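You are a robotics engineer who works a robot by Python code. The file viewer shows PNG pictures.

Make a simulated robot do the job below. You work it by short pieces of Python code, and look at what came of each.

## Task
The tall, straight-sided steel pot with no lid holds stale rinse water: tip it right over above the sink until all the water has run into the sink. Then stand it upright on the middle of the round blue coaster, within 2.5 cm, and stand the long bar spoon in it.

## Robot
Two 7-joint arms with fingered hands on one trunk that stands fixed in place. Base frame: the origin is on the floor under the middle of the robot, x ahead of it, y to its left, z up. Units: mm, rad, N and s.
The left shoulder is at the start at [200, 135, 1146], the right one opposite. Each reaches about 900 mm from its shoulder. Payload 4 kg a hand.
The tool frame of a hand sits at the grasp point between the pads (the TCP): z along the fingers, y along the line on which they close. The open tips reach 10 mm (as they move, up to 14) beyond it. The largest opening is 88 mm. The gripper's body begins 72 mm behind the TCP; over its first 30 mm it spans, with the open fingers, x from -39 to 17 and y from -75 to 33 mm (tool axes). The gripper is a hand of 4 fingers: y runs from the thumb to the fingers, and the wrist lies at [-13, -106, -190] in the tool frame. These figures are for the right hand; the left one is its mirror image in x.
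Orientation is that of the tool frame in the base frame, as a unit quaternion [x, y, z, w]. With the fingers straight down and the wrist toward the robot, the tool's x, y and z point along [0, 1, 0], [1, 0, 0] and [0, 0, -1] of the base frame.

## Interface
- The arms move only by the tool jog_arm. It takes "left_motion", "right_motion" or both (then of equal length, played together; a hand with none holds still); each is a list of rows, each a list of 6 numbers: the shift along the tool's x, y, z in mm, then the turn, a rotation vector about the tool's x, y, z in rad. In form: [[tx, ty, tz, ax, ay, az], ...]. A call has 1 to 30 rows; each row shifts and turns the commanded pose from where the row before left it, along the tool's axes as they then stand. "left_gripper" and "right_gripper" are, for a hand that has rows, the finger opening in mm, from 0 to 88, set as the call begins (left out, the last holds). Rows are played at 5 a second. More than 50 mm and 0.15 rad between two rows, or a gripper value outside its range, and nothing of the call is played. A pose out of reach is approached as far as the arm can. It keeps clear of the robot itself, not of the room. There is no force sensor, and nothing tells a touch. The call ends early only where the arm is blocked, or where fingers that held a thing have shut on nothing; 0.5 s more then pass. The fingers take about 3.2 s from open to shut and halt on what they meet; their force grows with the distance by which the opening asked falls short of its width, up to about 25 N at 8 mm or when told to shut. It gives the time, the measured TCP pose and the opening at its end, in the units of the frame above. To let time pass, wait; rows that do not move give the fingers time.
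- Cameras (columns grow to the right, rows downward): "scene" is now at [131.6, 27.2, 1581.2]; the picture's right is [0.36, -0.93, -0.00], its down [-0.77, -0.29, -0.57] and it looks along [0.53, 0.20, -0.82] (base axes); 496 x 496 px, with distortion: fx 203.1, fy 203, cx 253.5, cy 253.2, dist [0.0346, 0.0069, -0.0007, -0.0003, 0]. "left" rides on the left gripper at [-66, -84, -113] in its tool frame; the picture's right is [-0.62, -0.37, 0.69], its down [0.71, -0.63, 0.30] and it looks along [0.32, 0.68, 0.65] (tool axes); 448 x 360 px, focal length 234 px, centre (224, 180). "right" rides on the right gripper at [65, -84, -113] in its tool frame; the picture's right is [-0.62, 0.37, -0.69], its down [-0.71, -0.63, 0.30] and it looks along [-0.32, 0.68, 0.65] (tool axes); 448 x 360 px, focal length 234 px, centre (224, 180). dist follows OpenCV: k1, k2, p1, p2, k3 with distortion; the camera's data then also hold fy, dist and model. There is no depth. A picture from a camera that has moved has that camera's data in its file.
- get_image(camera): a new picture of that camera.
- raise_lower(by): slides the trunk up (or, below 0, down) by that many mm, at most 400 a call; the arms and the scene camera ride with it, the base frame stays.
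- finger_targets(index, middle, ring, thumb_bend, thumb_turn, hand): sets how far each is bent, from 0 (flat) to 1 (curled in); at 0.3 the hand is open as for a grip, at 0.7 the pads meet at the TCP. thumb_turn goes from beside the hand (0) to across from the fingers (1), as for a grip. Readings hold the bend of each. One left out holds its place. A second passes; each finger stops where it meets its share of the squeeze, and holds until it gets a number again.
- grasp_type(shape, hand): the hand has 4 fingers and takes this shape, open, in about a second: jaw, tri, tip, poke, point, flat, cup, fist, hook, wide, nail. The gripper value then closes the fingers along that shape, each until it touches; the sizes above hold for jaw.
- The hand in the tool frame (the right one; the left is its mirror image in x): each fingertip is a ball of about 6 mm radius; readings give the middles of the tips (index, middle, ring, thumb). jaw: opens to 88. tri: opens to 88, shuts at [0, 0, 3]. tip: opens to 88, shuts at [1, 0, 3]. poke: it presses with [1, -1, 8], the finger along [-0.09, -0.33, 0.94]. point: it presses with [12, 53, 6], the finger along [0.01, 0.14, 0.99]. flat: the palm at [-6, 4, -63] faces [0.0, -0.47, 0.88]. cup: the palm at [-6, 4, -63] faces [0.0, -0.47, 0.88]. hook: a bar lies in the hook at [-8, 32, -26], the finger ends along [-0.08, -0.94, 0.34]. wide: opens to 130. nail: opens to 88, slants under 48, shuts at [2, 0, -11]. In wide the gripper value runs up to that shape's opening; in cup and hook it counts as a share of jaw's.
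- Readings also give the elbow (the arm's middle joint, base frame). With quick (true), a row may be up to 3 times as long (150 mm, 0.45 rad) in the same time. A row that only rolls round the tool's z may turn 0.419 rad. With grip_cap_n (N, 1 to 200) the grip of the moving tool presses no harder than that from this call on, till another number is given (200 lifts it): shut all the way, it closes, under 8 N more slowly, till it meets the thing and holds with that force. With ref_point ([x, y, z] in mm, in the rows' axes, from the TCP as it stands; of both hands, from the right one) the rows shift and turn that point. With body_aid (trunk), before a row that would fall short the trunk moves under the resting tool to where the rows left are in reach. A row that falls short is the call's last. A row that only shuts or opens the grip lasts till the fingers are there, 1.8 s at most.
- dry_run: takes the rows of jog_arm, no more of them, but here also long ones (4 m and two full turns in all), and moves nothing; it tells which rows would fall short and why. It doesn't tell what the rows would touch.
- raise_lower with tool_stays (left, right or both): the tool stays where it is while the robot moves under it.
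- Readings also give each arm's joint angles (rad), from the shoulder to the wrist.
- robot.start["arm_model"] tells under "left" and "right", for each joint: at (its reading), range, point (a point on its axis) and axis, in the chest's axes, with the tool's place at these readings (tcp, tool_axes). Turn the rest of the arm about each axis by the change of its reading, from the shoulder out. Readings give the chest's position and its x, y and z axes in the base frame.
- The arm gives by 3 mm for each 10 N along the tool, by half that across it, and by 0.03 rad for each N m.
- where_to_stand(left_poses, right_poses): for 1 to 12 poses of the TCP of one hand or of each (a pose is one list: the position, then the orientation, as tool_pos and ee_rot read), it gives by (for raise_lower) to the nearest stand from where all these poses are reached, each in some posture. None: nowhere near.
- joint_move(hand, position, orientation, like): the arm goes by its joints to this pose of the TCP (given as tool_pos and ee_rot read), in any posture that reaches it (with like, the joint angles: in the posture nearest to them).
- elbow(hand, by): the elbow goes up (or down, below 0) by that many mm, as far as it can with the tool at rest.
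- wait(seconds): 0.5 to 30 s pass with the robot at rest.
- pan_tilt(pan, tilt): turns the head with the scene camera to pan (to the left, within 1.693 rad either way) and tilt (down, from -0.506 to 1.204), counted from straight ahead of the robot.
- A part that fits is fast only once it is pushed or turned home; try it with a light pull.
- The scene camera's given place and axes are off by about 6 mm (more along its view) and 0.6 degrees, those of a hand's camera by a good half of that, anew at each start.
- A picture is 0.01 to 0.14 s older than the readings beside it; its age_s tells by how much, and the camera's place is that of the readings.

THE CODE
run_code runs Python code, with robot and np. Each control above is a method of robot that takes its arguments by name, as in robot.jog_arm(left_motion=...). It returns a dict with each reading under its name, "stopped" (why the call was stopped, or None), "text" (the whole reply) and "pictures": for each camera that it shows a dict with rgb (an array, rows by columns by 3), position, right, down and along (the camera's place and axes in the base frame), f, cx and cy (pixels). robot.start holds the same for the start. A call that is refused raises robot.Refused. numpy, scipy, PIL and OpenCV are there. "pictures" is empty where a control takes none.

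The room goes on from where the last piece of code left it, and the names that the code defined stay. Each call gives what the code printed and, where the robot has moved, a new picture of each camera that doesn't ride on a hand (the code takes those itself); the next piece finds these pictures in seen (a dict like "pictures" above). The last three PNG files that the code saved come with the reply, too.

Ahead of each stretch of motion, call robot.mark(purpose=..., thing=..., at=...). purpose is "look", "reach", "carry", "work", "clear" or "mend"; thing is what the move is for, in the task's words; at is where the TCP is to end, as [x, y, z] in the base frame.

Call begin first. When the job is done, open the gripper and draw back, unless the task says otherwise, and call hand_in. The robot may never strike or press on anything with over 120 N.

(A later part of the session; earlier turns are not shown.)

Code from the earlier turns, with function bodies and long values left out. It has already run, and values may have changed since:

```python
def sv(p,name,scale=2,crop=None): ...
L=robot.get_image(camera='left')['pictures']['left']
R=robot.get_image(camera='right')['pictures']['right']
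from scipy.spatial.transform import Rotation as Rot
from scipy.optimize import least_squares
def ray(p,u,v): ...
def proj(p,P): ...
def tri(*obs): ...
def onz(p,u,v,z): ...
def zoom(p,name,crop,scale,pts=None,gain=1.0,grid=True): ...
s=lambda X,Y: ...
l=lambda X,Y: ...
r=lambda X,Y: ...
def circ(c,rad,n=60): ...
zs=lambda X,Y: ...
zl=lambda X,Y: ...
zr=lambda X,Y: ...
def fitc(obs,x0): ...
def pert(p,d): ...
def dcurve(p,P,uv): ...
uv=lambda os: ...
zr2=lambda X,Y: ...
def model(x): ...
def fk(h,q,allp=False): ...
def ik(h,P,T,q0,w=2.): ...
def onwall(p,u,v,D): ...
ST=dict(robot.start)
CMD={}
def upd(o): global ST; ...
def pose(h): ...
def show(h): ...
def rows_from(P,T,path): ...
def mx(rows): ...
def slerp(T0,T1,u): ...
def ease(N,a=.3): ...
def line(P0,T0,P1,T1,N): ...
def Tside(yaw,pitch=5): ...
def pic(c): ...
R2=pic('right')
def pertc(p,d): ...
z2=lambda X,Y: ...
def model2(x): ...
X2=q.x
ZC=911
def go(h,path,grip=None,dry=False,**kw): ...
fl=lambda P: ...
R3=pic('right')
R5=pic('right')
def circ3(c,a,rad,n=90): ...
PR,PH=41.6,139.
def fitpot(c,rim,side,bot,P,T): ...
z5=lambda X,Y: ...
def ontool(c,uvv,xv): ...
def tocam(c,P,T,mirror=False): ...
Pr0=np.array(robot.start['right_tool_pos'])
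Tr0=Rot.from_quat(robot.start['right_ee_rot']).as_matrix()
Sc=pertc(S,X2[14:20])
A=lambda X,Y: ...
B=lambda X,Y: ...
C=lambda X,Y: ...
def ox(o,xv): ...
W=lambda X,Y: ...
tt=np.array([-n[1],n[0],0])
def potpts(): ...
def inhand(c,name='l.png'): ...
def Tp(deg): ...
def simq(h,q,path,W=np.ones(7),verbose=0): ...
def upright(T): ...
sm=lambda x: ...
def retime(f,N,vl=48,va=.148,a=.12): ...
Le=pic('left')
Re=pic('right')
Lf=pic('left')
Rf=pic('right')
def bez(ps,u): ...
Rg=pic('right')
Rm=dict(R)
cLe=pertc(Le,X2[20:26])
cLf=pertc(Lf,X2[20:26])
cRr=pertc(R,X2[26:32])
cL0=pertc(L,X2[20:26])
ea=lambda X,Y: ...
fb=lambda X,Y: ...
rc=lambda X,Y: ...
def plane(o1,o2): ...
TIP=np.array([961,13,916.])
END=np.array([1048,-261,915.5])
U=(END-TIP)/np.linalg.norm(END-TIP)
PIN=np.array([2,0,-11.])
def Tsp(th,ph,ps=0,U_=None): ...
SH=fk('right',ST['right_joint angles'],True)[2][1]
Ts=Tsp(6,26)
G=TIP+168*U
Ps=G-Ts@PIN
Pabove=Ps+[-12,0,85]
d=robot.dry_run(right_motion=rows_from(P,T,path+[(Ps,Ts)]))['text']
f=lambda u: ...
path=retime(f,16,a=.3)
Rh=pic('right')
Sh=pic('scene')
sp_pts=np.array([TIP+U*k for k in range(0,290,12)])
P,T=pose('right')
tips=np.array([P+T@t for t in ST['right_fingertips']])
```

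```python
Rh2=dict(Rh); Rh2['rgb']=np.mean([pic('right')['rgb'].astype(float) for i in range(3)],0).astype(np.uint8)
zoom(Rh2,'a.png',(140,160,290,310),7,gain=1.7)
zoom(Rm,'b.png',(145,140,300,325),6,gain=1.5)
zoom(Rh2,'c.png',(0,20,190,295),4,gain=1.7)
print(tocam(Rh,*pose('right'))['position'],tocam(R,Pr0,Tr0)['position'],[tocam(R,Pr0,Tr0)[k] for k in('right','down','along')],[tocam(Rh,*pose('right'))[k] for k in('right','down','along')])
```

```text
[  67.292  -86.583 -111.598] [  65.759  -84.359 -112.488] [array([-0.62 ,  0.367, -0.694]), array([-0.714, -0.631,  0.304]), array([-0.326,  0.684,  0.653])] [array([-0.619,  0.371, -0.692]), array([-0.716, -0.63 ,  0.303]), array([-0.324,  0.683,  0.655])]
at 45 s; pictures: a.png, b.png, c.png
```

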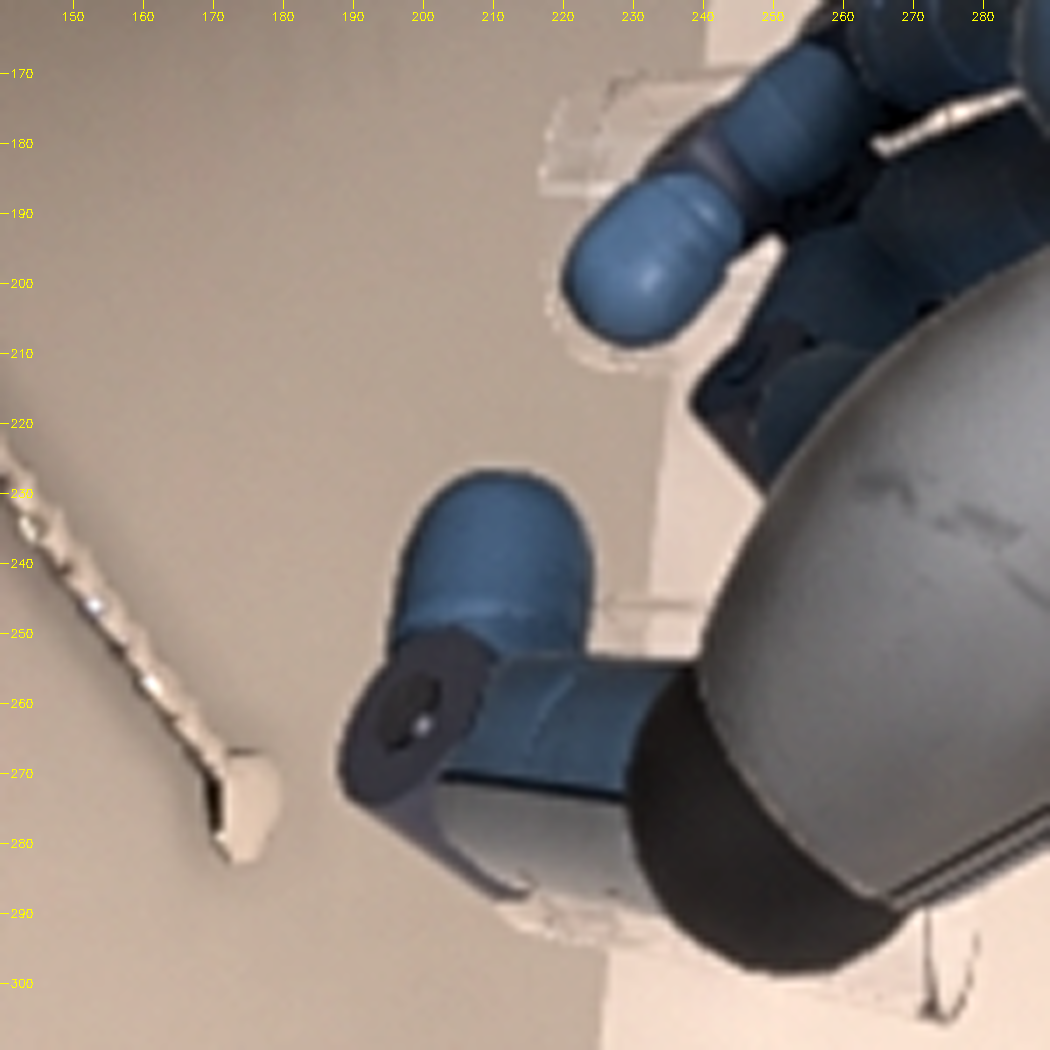

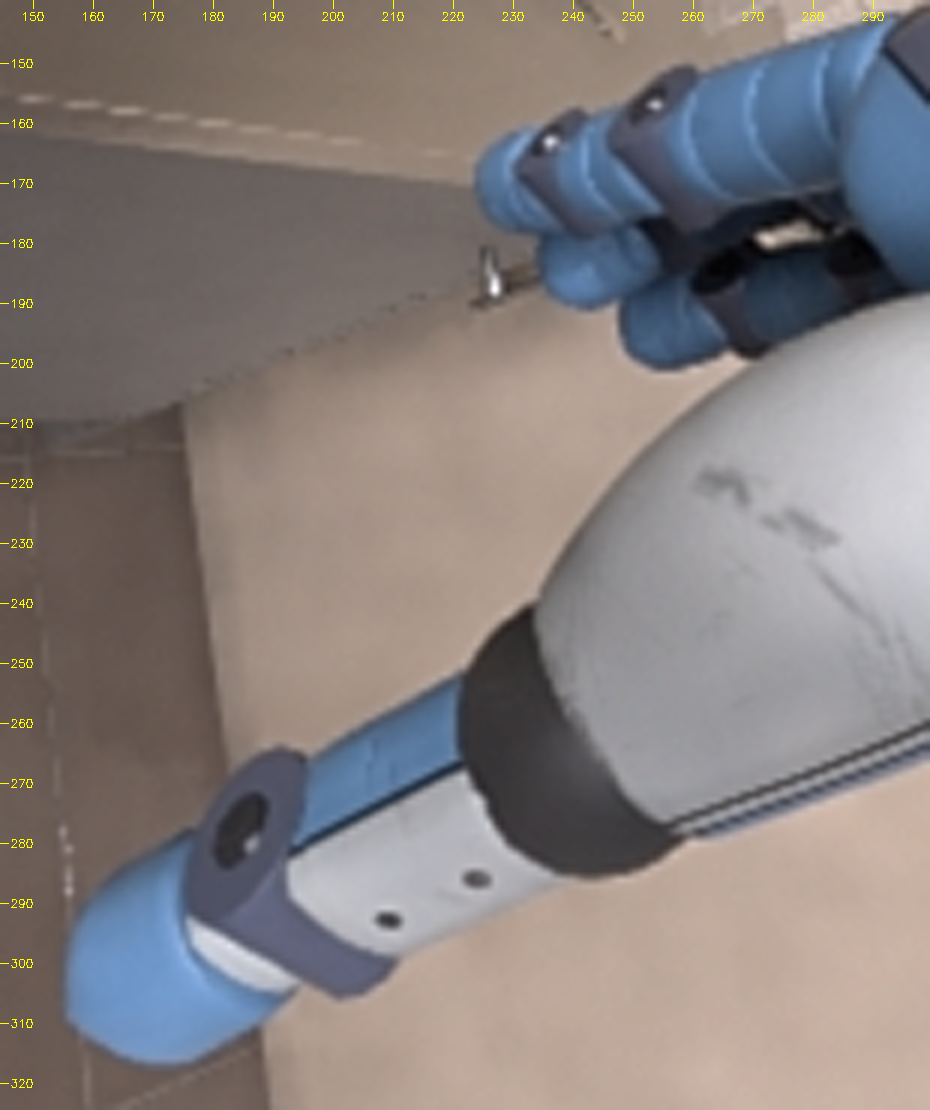

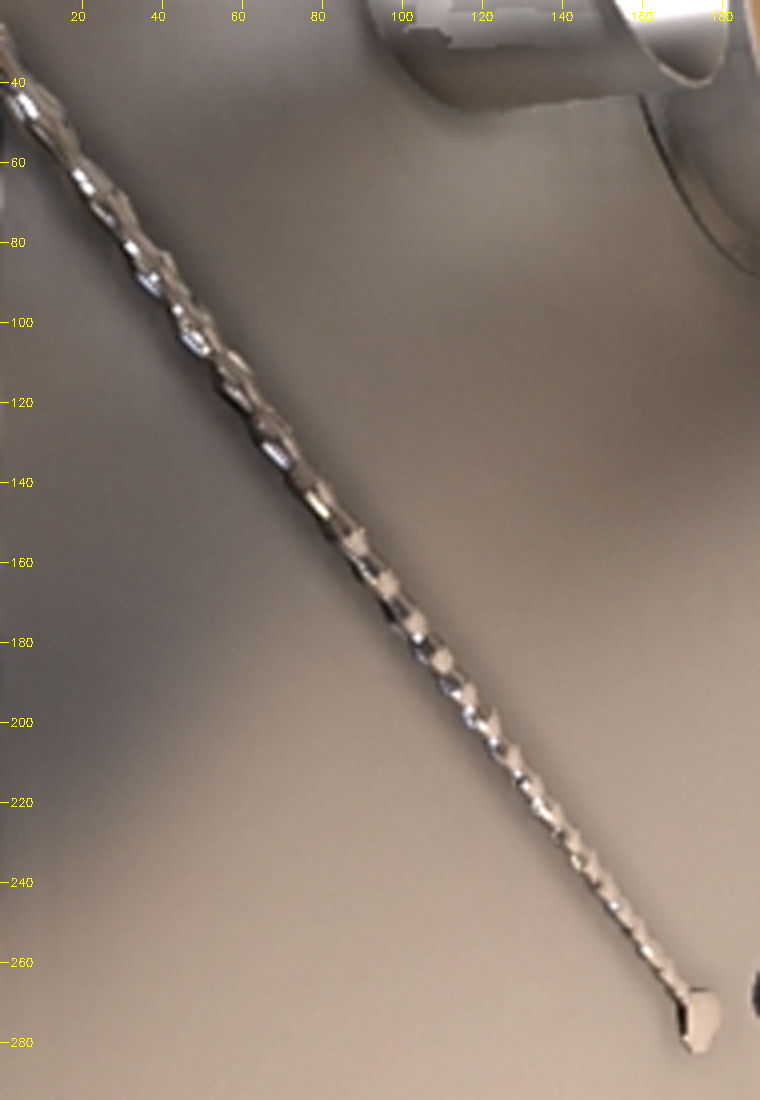

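```python
Bn=np.c_[[-0.6195,0.369,-0.693],[-0.715,-0.6305,0.3035],[-0.325,0.6835,0.654]]; u_,_,v_=np.linalg.svd(Bn); Bn=u_@v_
cRn=dict(position=np.array([65.4,-84.2,-112.7]),right=Bn[:,0],down=Bn[:,1],along=Bn[:,2],f=233.7,cx=223.5,cy=179.5)
def best(c,P,T):
    Tc=np.c_[c['right'],c['down'],c['along']]@Bn.T; u_,_,v_=np.linalg.svd(Tc+T); Tm=u_@v_
    return (np.array(c['position'])-Tm@cRn['position']+P)/2,Tm
def inbase(ct,P,T,rgb=None):
    q=dict(ct); q['position']=P+T@ct['position']
    for k in('right','down','along'): q[k]=T@ct[k]
    if rgb is not None: q['rgb']=rgb
    return q
print([np.array(x['position']) for x in (R,R2,R3,R5,Re,Rf,Rg)], Rh['position'], pic('right')['position'])
B0=best(R,Pr0,Tr0); Bh=best(Rh,*pose('right')); print(B0[0],Bh[0],CMD['right'][0])
tipobs=[([5,48.8,2.2],(232,169.5)),([-9.2,50.2,3.1],(242.8,182.5)),([-23,49.7,0],(255.3,193.3)),([0,-50.3,.9],(171.2,300.3)),([1.5,16.2,-10.2],(229.8,199.5)),([1.4,-17.1,-12.8],(210.9,239.9))]
print([proj(cRn,a)[0].round(1)-b for a,b in tipobs])
hc=lambda X,Y:(X/4-.5,20+Y/4-.5)
shaftH=[hc(28,102),hc(110,212),hc(197,333),hc(277,443),hc(357,552),hc(440,668),hc(520,778),hc(617,905),hc(675,982)]
shaft0=[rc(*q)[1:] for q in [(280,262),(365,340),(485,437),(655,582),(790,700),(925,820)]]
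endH=hc(697,1020); end0=rc(985,875)[1:]; endE=ea(612,793); endF=fb(972,480)
zg=lambda X,Y:(90+X/6-.5,Y/6-.5)
rimG=[zg(330,135),zg(385,79),zg(470,112),zg(555,198),zg(597,305),zg(560,358),zg(470,335),zg(375,240)]
def m3(x):
    ct=pertc(cRn,x[:6]); c0=inbase(ct,B0[0]+x[6:9],B0[1]); ch=inbase(ct,Bh[0]+x[9:12],Bh[1])
    A_=np.array([x[12],13,x[13]]); E=x[14:17]
    r=list(x[:3]/2)+list(x[3:6]/.004)+list(x[6:12]/.8)
    for a,b in tipobs: r+=list((proj(ct,a)[0]-b)/1.3)
    for c,obs in((c0,shaft0),(ch,shaftH)):
        a,b=proj(c,[A_+.3*(E-A_),E]); d=(b-a)/np.linalg.norm(b-a)
        r+=[(d[0]*(o[1]-a[1])-d[1]*(o[0]-a[0]))/.8 for o in obs]
    r+=list((proj(ch,E)[0]-endH)/1)+list((proj(c0,E)[0]-end0)/1)
    for o in (endE,endF): r+=list((proj(o[0],E)[0]-o[1:])/2)
    r+=[v/1.2 for v in dcurve(c0,circ([847.5,50,1055],PR),rimG)]
    r+=[(A_[2]-915.5)/2,(E[2]-915.5)/2,(A_[2]-E[2])/2]
    return np.array(r)
q=least_squares(m3,np.r_[np.zeros(12),958,915,1044,-252,915],x_scale=np.r_[1,1,1,.002,.002,.002,np.ones(11)])
X3=q.x; print(X3); print(np.sqrt(np.diag(np.linalg.inv(q.jac.T@q.jac)))); print(q.fun.round(1))
cRt=pertc(cRn,X3[:6])
aa=lambda X,Y:(cRt,140+X/7-.5,160+Y/7-.5); bb=lambda X,Y:(cRt,145+X/6-.5,140+Y/6-.5)
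for xv in (6,7,8,9): print('IP cap',ox(aa(412,710),xv+1),'jaw',ox(bb(241,830),xv))
print('DIP cap',ox(aa(675,145),8),'DIP',ox(aa(705,185),2),'mid PIP',ox(aa(745,400),-8))
```

```text
[array([ 457.7,  -46.5, 1303.7]), array([ 458.1,  -46.7, 1304. ]), array([ 458. ,  -46.8, 1304. ]), array([ 458.1,  -46.7, 1303.9]), array([ 458.,  -47., 1304.]), array([ 457.9,  -47. , 1303.9]), array([ 458.1,  -46.7, 1303.9])] [ 880.4  -76.9 1055.4] [ 880.4  -76.9 1055.4]
[ 541.836 -111.966 1190.933] [1001.167 -153.426  993.514] [1002.743 -153.146  991.747]
[array([0.1, 2.7]), array([-0.4,  1.6]), array([-0.4,  1.9]), array([ 1.7, -3. ]), array([2. , 0.2]), array([ 4. , -0.6])]
[   0.904    0.446    3.668   -0.002    0.001    0.004    0.442   -0.31     0.265    0.251   -0.003    0.284  957.663  915.434 1043.505 -246.675  914.828]
[0.549 0.636 1.033 0.003 0.003 0.003 0.766 0.737 0.742 0.741 0.758 0.754 1.773 1.545 2.292 2.384 1.457]
[ 0.5  0.2  1.8 -0.6  0.2  1.1  0.6 -0.4  0.3  0.3 -0.   0.4 -0.8  1.1 -1.   0.4 -0.8  0.7 -1.1 -0.5  0.6 -0.5  1.7 -0.2 -0.4  0.  -0.4 -0.4 -0.2  0.2  0.
 -0.4  0.   0.1  0.1  0.5  0.7 -0.4 -0.8  0.5 -0.1 -0.7 -1.2  0.6  0.1  0.4  0.2  1.3  0.3  0.2  0.  -0.4 -0.2  0.8  0.8 -0.  -0.3  0.3]
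IP cap [  7.    -34.848 -18.211] jaw [  6.    -42.754 -12.407]
IP cap [  8.    -35.679 -19.855] jaw [  7.    -43.432 -14.123]
IP cap [  9.    -36.509 -21.498] jaw [  8.    -44.111 -15.839]
IP cap [ 10.    -37.34  -23.142] jaw [  9.    -44.789 -17.556]
DIP cap [  8.     25.176 -16.379] DIP [  2.     26.663 -14.669] mid PIP [ -8.      6.326 -20.006]
at 45 s; pictures: none, as the robot has not moved
```

```python
TIP=np.array([X3[12],13,X3[13]]); U=X3[14:17]-TIP; U/=np.linalg.norm(U)
Ts=Tsp(5,26); G=TIP+164*U; MID=np.array([1.7,-.4,-11.3])
Ps=G-Ts@MID; Ps[2]=ZC-3.3
print(Ps,np.linalg.norm(Ps+Ts@[-13,-106,-190]-SH))
P,T=CMD['right']; P1=Ps+[0,0,14]
path=[(bez([P,P1+[0,0,40],P1],u),slerp(T,Ts,u)) for u in ease(6,.4)]
d=robot.dry_run(right_motion=rows_from(P,T,path+[(Ps,Ts)]))['text']; assert 'every row is in reach' in d
robot.mark(purpose='reach',thing='long bar spoon',at=fl(Ps))
o=go('right',path)
def avg(c,k=3):
    ps=[pic(c) for i in range(k)]; q=dict(ps[-1]); q['rgb']=np.mean([p['rgb'].astype(float) for p in ps],0).astype(np.uint8); return q
Ri=avg('right'); Bi=best(Ri,*pose('right')); print(Bi[0],Bi[0]-P1)
sp_pts=np.array([TIP+U*k for k in range(4,290,10)])
zoom(inbase(cRt,*Bi,Ri['rgb']),'r.png',(0,60,320,340),3.5,np.r_[sp_pts,[Bi[0]+Bi[1]@t for t in ST['right_fingertips']]],gain=1.5)
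```

```text
[1012.329 -148.484  907.7  ] 679.6916565008449
rows (6, np.float64(16.9), np.float64(0.005))
t 46.2 stopped None | pos [1012.1 -149.7  923.2] axes [[-0.247, 0.865, -0.437], [0.946, 0.312, 0.083], [0.208, -0.393, -0.895]] w 19.6 bend [0.71, 0.93, 0.95, 0.5, 1.0] tips [[1.5, 16.2, -10.2], [-7.8, -2.7, -38.6], [-20.9, -6.3, -46.8], [1.4, -17.1, -12.8]] q [-0.024, 1.396, 0.002, 0.541, -0.394, 0.394, -0.129] elbow [561.7, -126.3, 1174.3] chest [202.3, 0.6, 1144.6]
err [-0.229 -1.216  1.5  ] [-0.002  0.004 -0.001]
[1011.5   -148.855  922.681] [-0.83  -0.372  0.981]
at 46 s; pictures: scene, r.png
```

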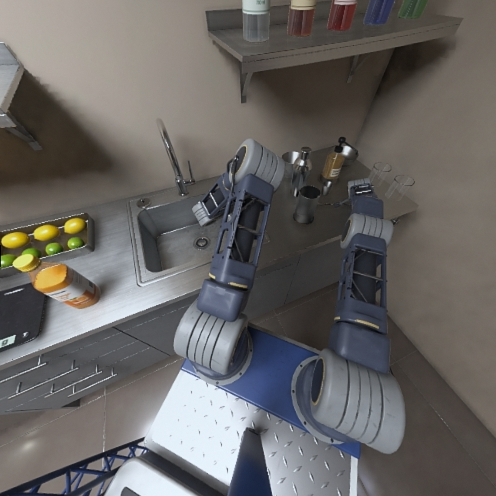

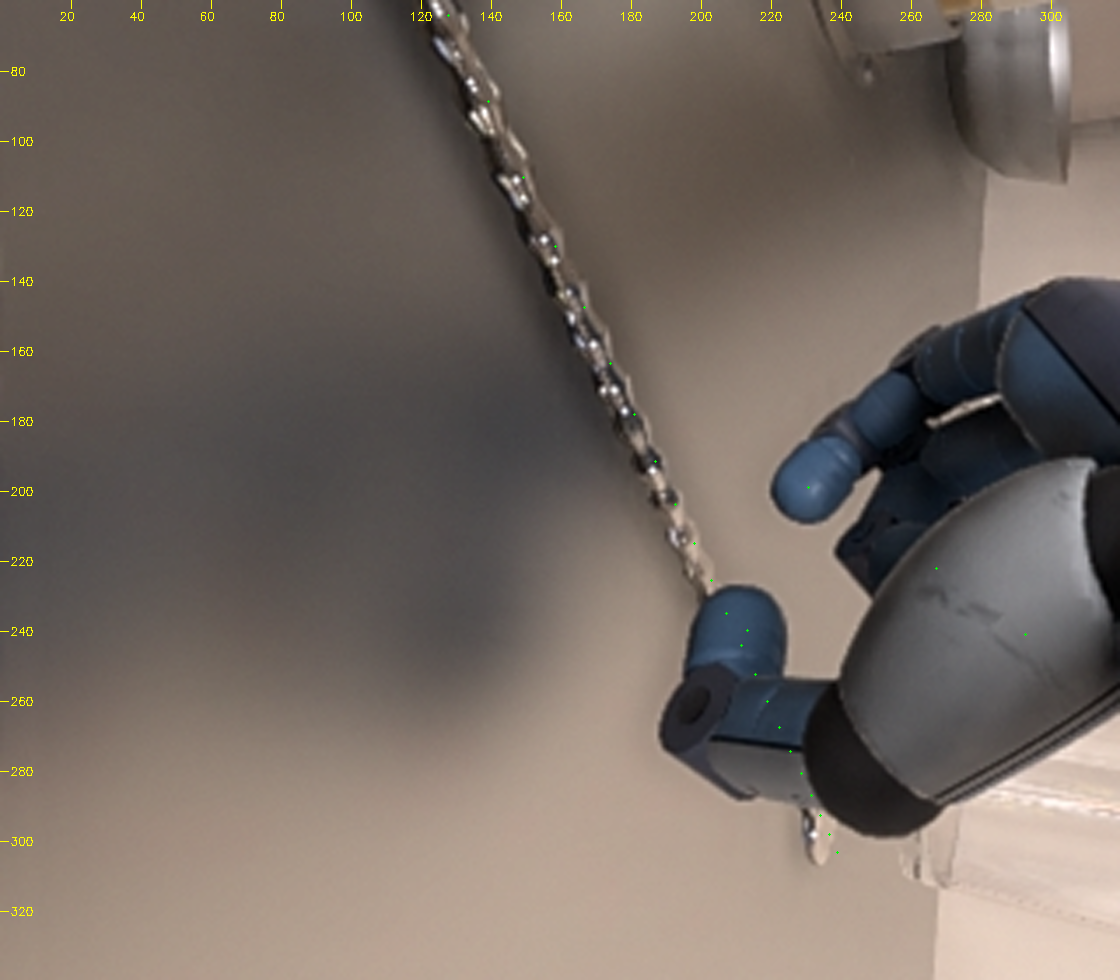

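```python
ic=lambda X,Y:(X/3.5-.5,60+Y/3.5-.5)
shaftI=[ic(448,20),ic(482,100),ic(516,180),ic(547,250),ic(585,335),ic(615,395),ic(647,462),ic(664,500),ic(683,540),ic(700,580)]
endI=ic(815,835)
def m4(x):
    r=list(m3(x[:17])[:-3]); ct=pertc(cRn,x[:6]); c=inbase(ct,Bi[0]+x[17:20],Rot.from_rotvec(x[20:23]).as_matrix()@Bi[1])
    A_=np.array([x[12],13,x[13]]); E=x[14:17]
    a,b=proj(c,[A_+.3*(E-A_),E]); d=(b-a)/np.linalg.norm(b-a)
    r+=[(d[0]*(o[1]-a[1])-d[1]*(o[0]-a[0]))/.8 for o in shaftI]+list((b-endI)/1.5)+list(x[17:20]/.8)+list(x[20:23]/.002)
    r+=[(A_[2]-915)/3,(E[2]-915)/3,(A_[2]-E[2])/2]
    return np.array(r)
q=least_squares(m4,np.r_[X3,np.zeros(6)],x_scale=np.r_[1,1,1,.002,.002,.002,np.ones(14),.002,.002,.002])
X4=q.x; print(X4); print(np.sqrt(np.diag(np.linalg.inv(q.jac.T@q.jac)))); print(q.fun.round(1))
cRt=pertc(cRn,X4[:6]); TIP=np.array([X4[12],13,X4[13]]); U=X4[14:17]-TIP; U/=np.linalg.norm(U)
Pn,Tn=Bi[0]+X4[17:20],Rot.from_rotvec(X4[20:23]).as_matrix()@Bi[1]
V=np.cross([0,0,1.],U)
for t in (ST['right_fingertips'][0],ST['right_fingertips'][3]):
    v=Pn+Tn@t-TIP; print('along',v@U,'across',v@V,'above shaft',(v-(v@U)*U)[2])
zoom(Ri,'r.png',(100,40,260,260),5,gain=1.6)
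```

```text
[   0.919    0.148    3.444   -0.004    0.001    0.003    0.411   -0.284    0.323    0.155    0.058    0.104  958.058  915.036 1045.073 -248.833  912.616
    0.343    0.057    0.549   -0.001   -0.001    0.001]
[0.523 0.627 1.021 0.002 0.003 0.003 0.767 0.737 0.741 0.689 0.74  0.73  2.021 1.763 2.513 2.652 1.597 0.692 0.755 0.654 0.002 0.002 0.002]
[ 0.5  0.1  1.7 -0.9  0.3  0.8  0.5 -0.4  0.4  0.2  0.1  0.1 -0.9  1.1 -1.1  0.4 -0.9  0.7 -1.1 -0.5  0.5 -0.4  1.6 -0.1 -0.4  0.  -0.5 -0.6 -0.4 -0.1  0.4
 -0.1  0.2  0.2  0.   0.4  0.4 -0.8 -1.3  0.1 -0.1 -0.7 -0.8  0.5  0.4  0.2  0.6  1.3  0.1  0.  -0.1 -0.4 -0.1  0.9  0.9 -1.9 -0.9  0.2  0.6  1.1  0.4  0.1
  0.3  0.2  0.7  1.  -0.2  0.4  0.1  0.7 -0.7 -0.3  0.6  0.  -0.8  1.2]
along 164.53436995739332 across 15.449804982948162 above shaft 19.47178624701285
along 163.43130658895876 across -17.929326256637516 above shaft 19.034591432367687
at 46 s; pictures: r.png
```

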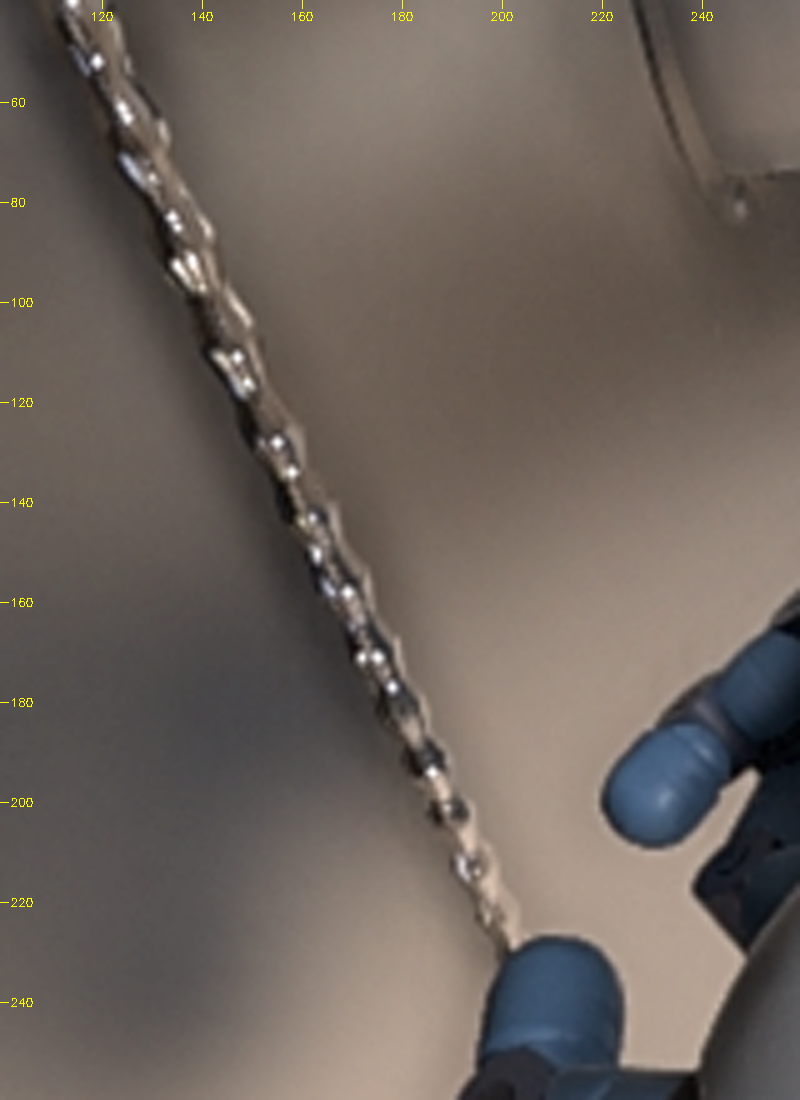

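```python
P,T=CMD['right']; d=np.array([0,0,-17.5])+0.8*V
robot.mark(purpose='reach',thing='long bar spoon',at=fl(P+d))
o=go('right',[(P+d*u,T) for u in (.35,.7,.9,1)])
Rj=avg('right'); Bj=best(Rj,*pose('right')); print(Bj[0],Bj[0]-CMD['right'][0])
sp_pts=np.array([TIP+U*k for k in range(4,290,10)])
zoom(inbase(cRt,*Bj,Rj['rgb']),'r.png',(140,110,310,320),5,np.r_[sp_pts,[Bj[0]+Bj[1]@t for t in ST['right_fingertips']]],gain=1.6)
zoom(Rj,'a.png',(140,160,290,310),7,gain=1.7)
```

```text
rows (4, np.float64(6.1), np.float64(0.0))
t 47.5 stopped None | pos [1013.7 -148.4  908. ] axes [[-0.247, 0.865, -0.437], [0.946, 0.312, 0.083], [0.208, -0.393, -0.895]] w 20.0 bend [0.71, 0.93, 0.95, 0.5, 1.0] tips [[1.5, 16.2, -10.2], [-7.8, -2.7, -38.6], [-20.9, -6.3, -46.8], [0.6, -17.5, -12.0]] q [-0.023, 1.454, 0.01, 0.466, -0.391, 0.412, -0.141] elbow [563.4, -127.6, 1153.1] chest [202.2, 0.6, 1144.7]
err [ 0.612 -0.169  3.8  ] [-0.002  0.004 -0.001]
[1013.625 -148.272  907.611] [ 0.536 -0.04   3.411]
at 47 s; pictures: scene, r.png, a.png
```

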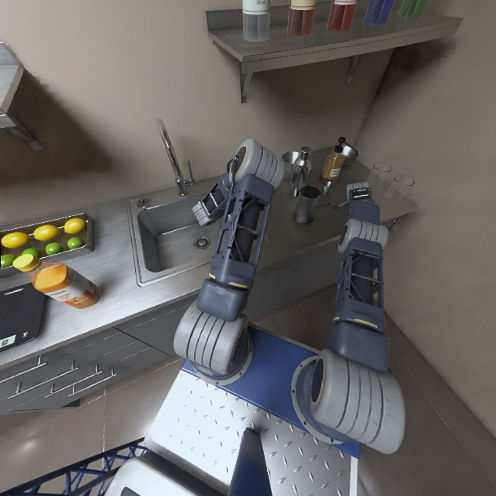

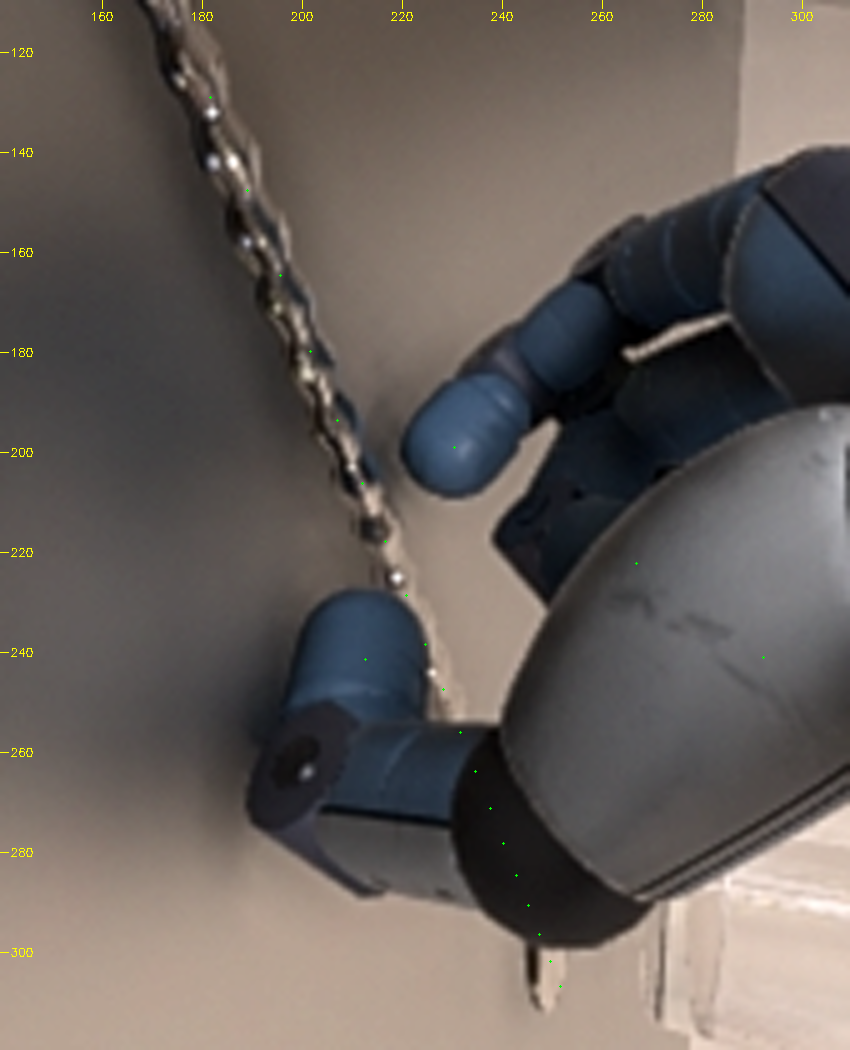

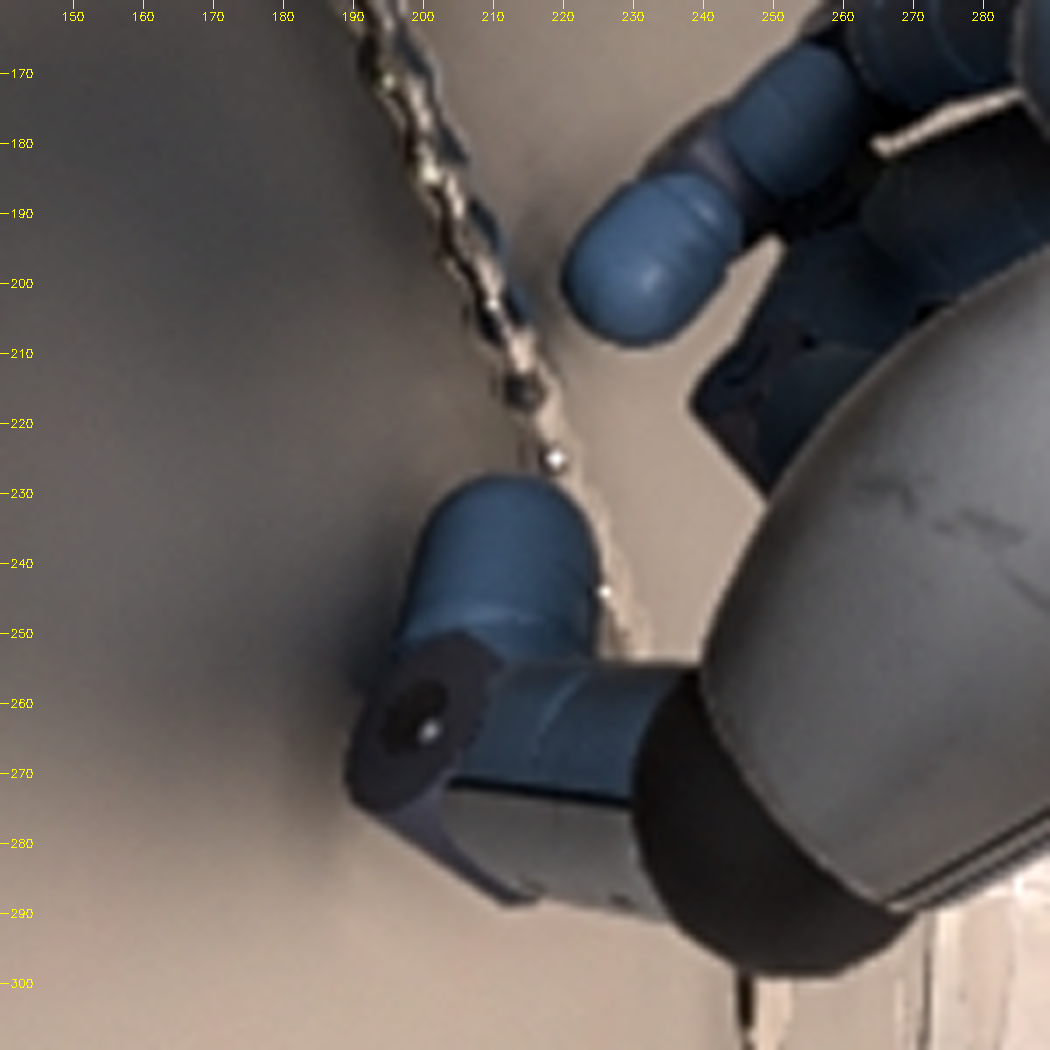

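```python
o=go('right',[CMD['right']],grip=0,grip_cap_n=5)
Rk=avg('right'); Bk=best(Rk,*pose('right')); print(Bk[0],Bk[0]-CMD['right'][0])
zoom(inbase(cRt,*Bk,Rk['rgb']),'r.png',(80,0,330,330),3,np.r_[sp_pts,[Bk[0]+Bk[1]@t for t in ST['right_fingertips']]],gain=1.6)
zoom(Rk,'a.png',(140,160,290,310),7,gain=1.7)
```

```text
rows (1, np.float64(0.0), np.float64(0.0))
t 49.0 stopped None | pos [1013.8 -148.1  907.5] axes [[-0.244, 0.864, -0.44], [0.947, 0.309, 0.083], [0.208, -0.396, -0.894]] w 2.3 bend [0.76, 0.96, 0.98, 0.5, 1.0] tips [[2.9, 4.7, -11.1], [-6.2, -2.6, -44.0], [-21.0, -5.7, -50.3], [2.2, -9.2, -12.3]] q [-0.023, 1.456, 0.01, 0.466, -0.391, 0.41, -0.141] elbow [563.4, -127.6, 1153.1] chest [202.2, 0.6, 1144.6]
err [0.712 0.131 3.3  ] [-0.004  0.003 -0.004]
[1013.651 -148.084  907.197] [0.562 0.147 2.997]
at 49 s; pictures: scene, r.png, a.png
```

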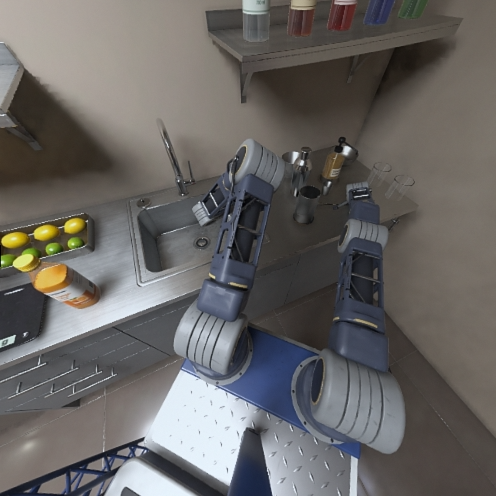

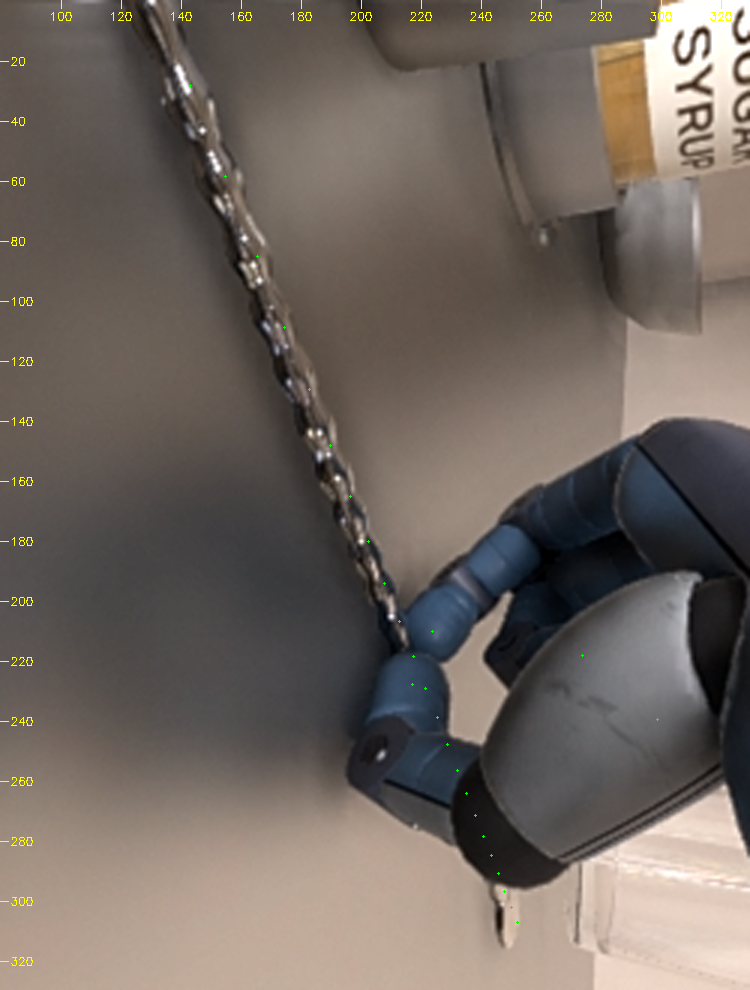

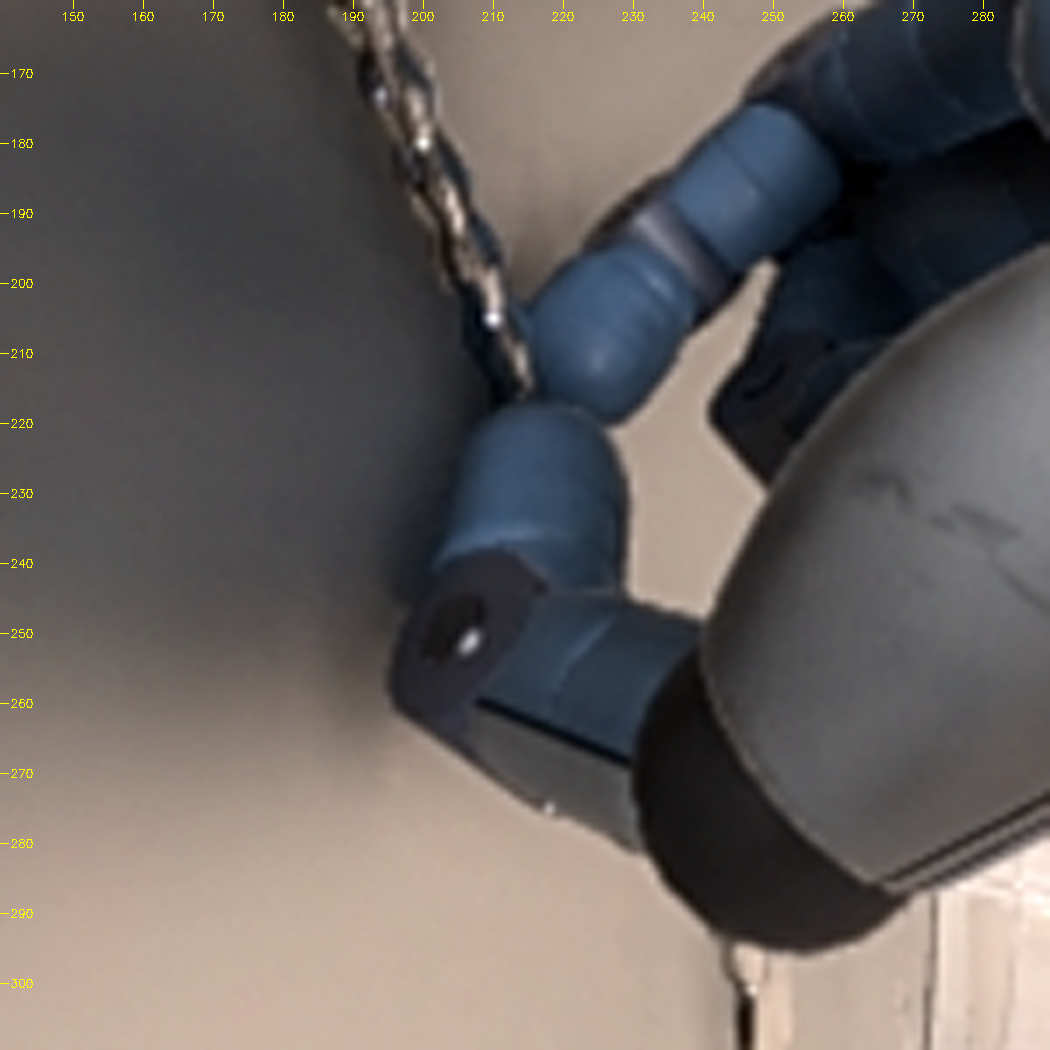

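```python
P,T=CMD['right']
robot.mark(purpose='carry',thing='long bar spoon',at=[840,50,1085])
o=go('right',[(P+[0,0,z],T) for z in (5,12,20,28)])
Rl=avg('right'); Bl=best(Rl,*pose('right')); print(Bl[0],Bl[0]-CMD['right'][0])
zoom(inbase(cRt,*Bl,Rl['rgb']),'r.png',(0,0,448,360),2.5,np.r_[sp_pts,[Bl[0]+Bl[1]@t for t in ST['right_fingertips']]],gain=1.6)
zoom(Rl,'a.png',(140,160,290,310),7,gain=1.7)
```

```text
rows (4, np.float64(8.0), np.float64(0.0))
t 50.3 stopped None | pos [1012.8 -147.6  934.1] axes [[-0.247, 0.864, -0.438], [0.947, 0.312, 0.082], [0.207, -0.395, -0.895]] w 0.1 bend [0.77, 0.97, 0.99, 0.5, 1.0] tips [[4.0, 1.7, -11.0], [-7.0, -3.2, -45.8], [-20.8, -5.4, -51.3], [2.3, -7.3, -11.8]] q [-0.023, 1.388, 0.012, 0.524, -0.387, 0.419, -0.145] elbow [559.5, -124.6, 1174.3] chest [202.3, 0.6, 1144.6]
err [-0.288  0.631  1.9  ] [-0.003  0.005 -0.001]
[1012.288 -147.671  933.886] [-0.8    0.56   1.686]
at 50 s; pictures: scene, r.png, a.png
```

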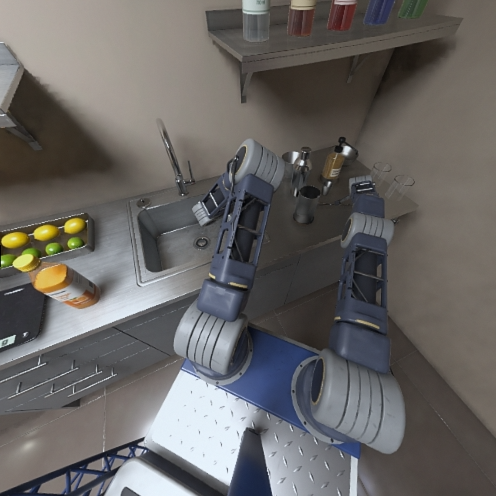

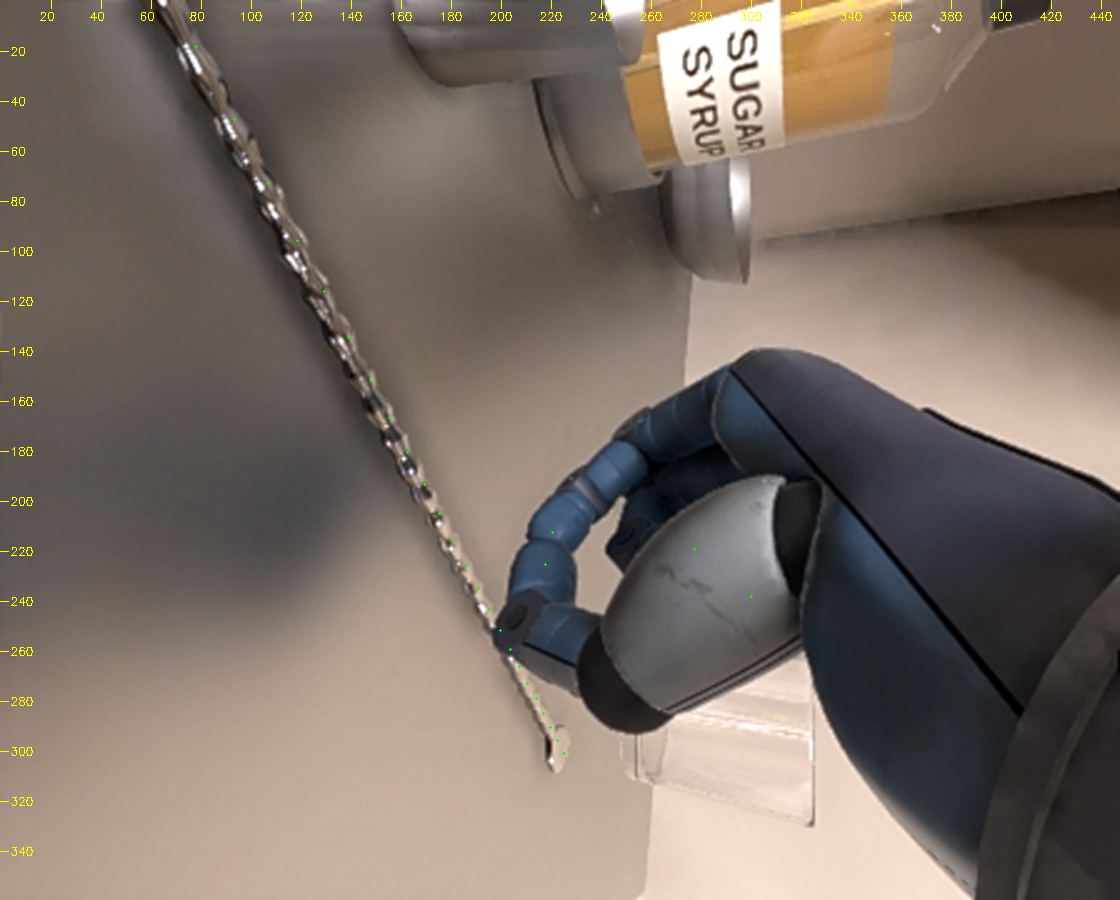

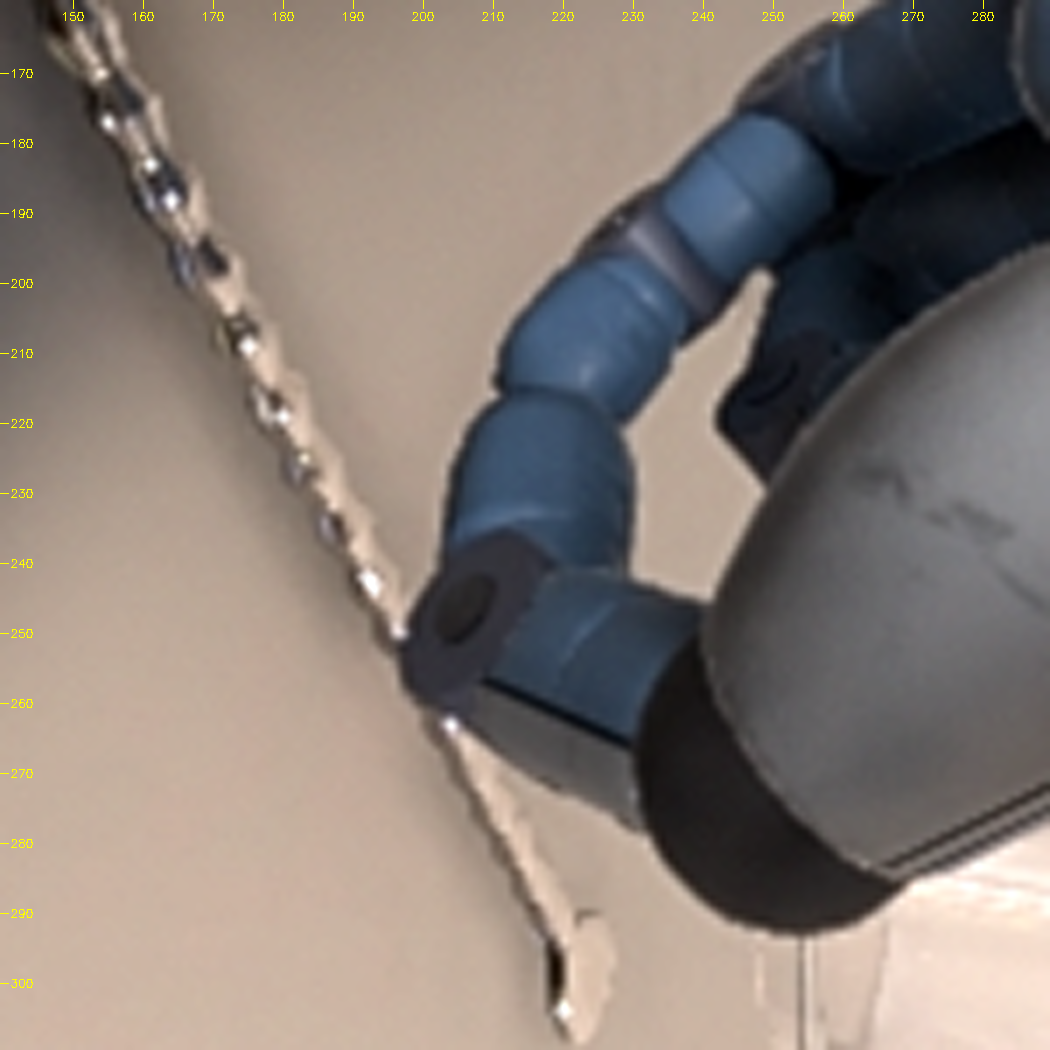

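```python
P,T=CMD['right']
PIV=TIP+15*U; IDX=np.array([1.7,15.2,-10.3])
def dragpose(u):
    tot=6.5+np.radians(14.5)*151; dd=u*tot; off=min(dd,6.5); ang=max(dd-6.5,0)/151
    Rz=Rot.from_rotvec([0,0,-ang]).as_matrix(); u_=Rz@U; v_=Rz@V
    Tt=Tsp(5*(1-min(1,u/.5)),26*(1-sm((u-.2)/.8)),U_=u_)
    Pt=PIV+151*u_-(off-.5)*v_-Tt@MID; Pt[2]=(917.6-1.0*min(1,u/.4))-1.5-(Tt@IDX)[2]
    return Pt,Tt
P0_,T0_=dragpose(0)
path=[(P,T),(P+(P0_-P)*.15,T),(P+(P0_-P)*.45,T),(P+(P0_-P)*.75,T),(P+(P0_-P)*.93,T),(P0_,T0_)]+[dragpose(u) for u in ease(9)]
for p,t in path[5:]: print(p.round(1),np.linalg.norm(p+t@[-13,-106,-190]-SH).round(1))
d=robot.dry_run(right_motion=rows_from(P,T,path))['text']; assert 'every row is in reach' in d
robot.mark(purpose='mend',thing='long bar spoon',at=fl(path[-1][0]))
o=go('right',path,grip=18)
Rn=avg('right'); Bn_=best(Rn,*pose('right')); print(Bn_[0],Bn_[0]-CMD['right'][0])
U2=Rot.from_rotvec([0,0,-np.radians(14.5)]).as_matrix()@U
sp_pts=np.array([PIV+U2*(k-15) for k in range(4,290,10)])
zoom(inbase(cRt,*Bn_,Rn['rgb']),'r.png',(0,0,448,360),2.5,np.r_[sp_pts,[Bn_[0]+Bn_[1]@t for t in ST['right_fingertips']]],gain=1.6)
zoom(Rn,'a.png',(140,160,290,310),7,gain=1.7)
Sn=avg('scene'); zoom(pertc(Sn,X2[14:20]),'s.png',(280,150,420,260),8,gain=1.6)
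```

```text
[1014.1 -150.1  906.3] 681.5
[1012.3 -150.7  906.3] 680.7
[1007.5 -152.3  906.3] 678.8
[1001.  -153.9  906.2] 678.1
[ 994.2 -154.7  905.9] 679.3
[ 987.4 -154.8  905.5] 679.5
[ 980.8 -154.5  905.1] 677.1
[ 974.3 -154.1  904.9] 673.1
[ 969.4 -153.9  904.8] 668.5
[ 967.5 -154.   904.8] 666.4
rows (15, np.float64(7.8), np.float64(0.125))
t 54.5 stopped None | pos [ 968.2 -155.3  908.6] axes [[-0.072, 0.997, -0.003], [0.997, 0.072, -0.0], [0.0, -0.003, -1.0]] w 17.3 bend [0.71, 0.93, 0.95, 0.5, 1.0] tips [[2.0, 14.4, -9.9], [-6.8, -2.6, -40.2], [-20.6, -6.2, -46.9], [1.9, -14.9, -11.3]] q [0.131, 1.312, 0.215, 0.716, -0.176, 0.48, -0.086] elbow [555.5, -173.3, 1204.7] chest [202.3, 0.5, 1144.6]
err [ 0.658 -1.343  3.8  ] [-0.003 -0.     0.004]
[ 967.222 -155.433  907.526] [-0.32  -1.476  2.726]
at 54 s; pictures: scene, r.png, a.png, s.png
```

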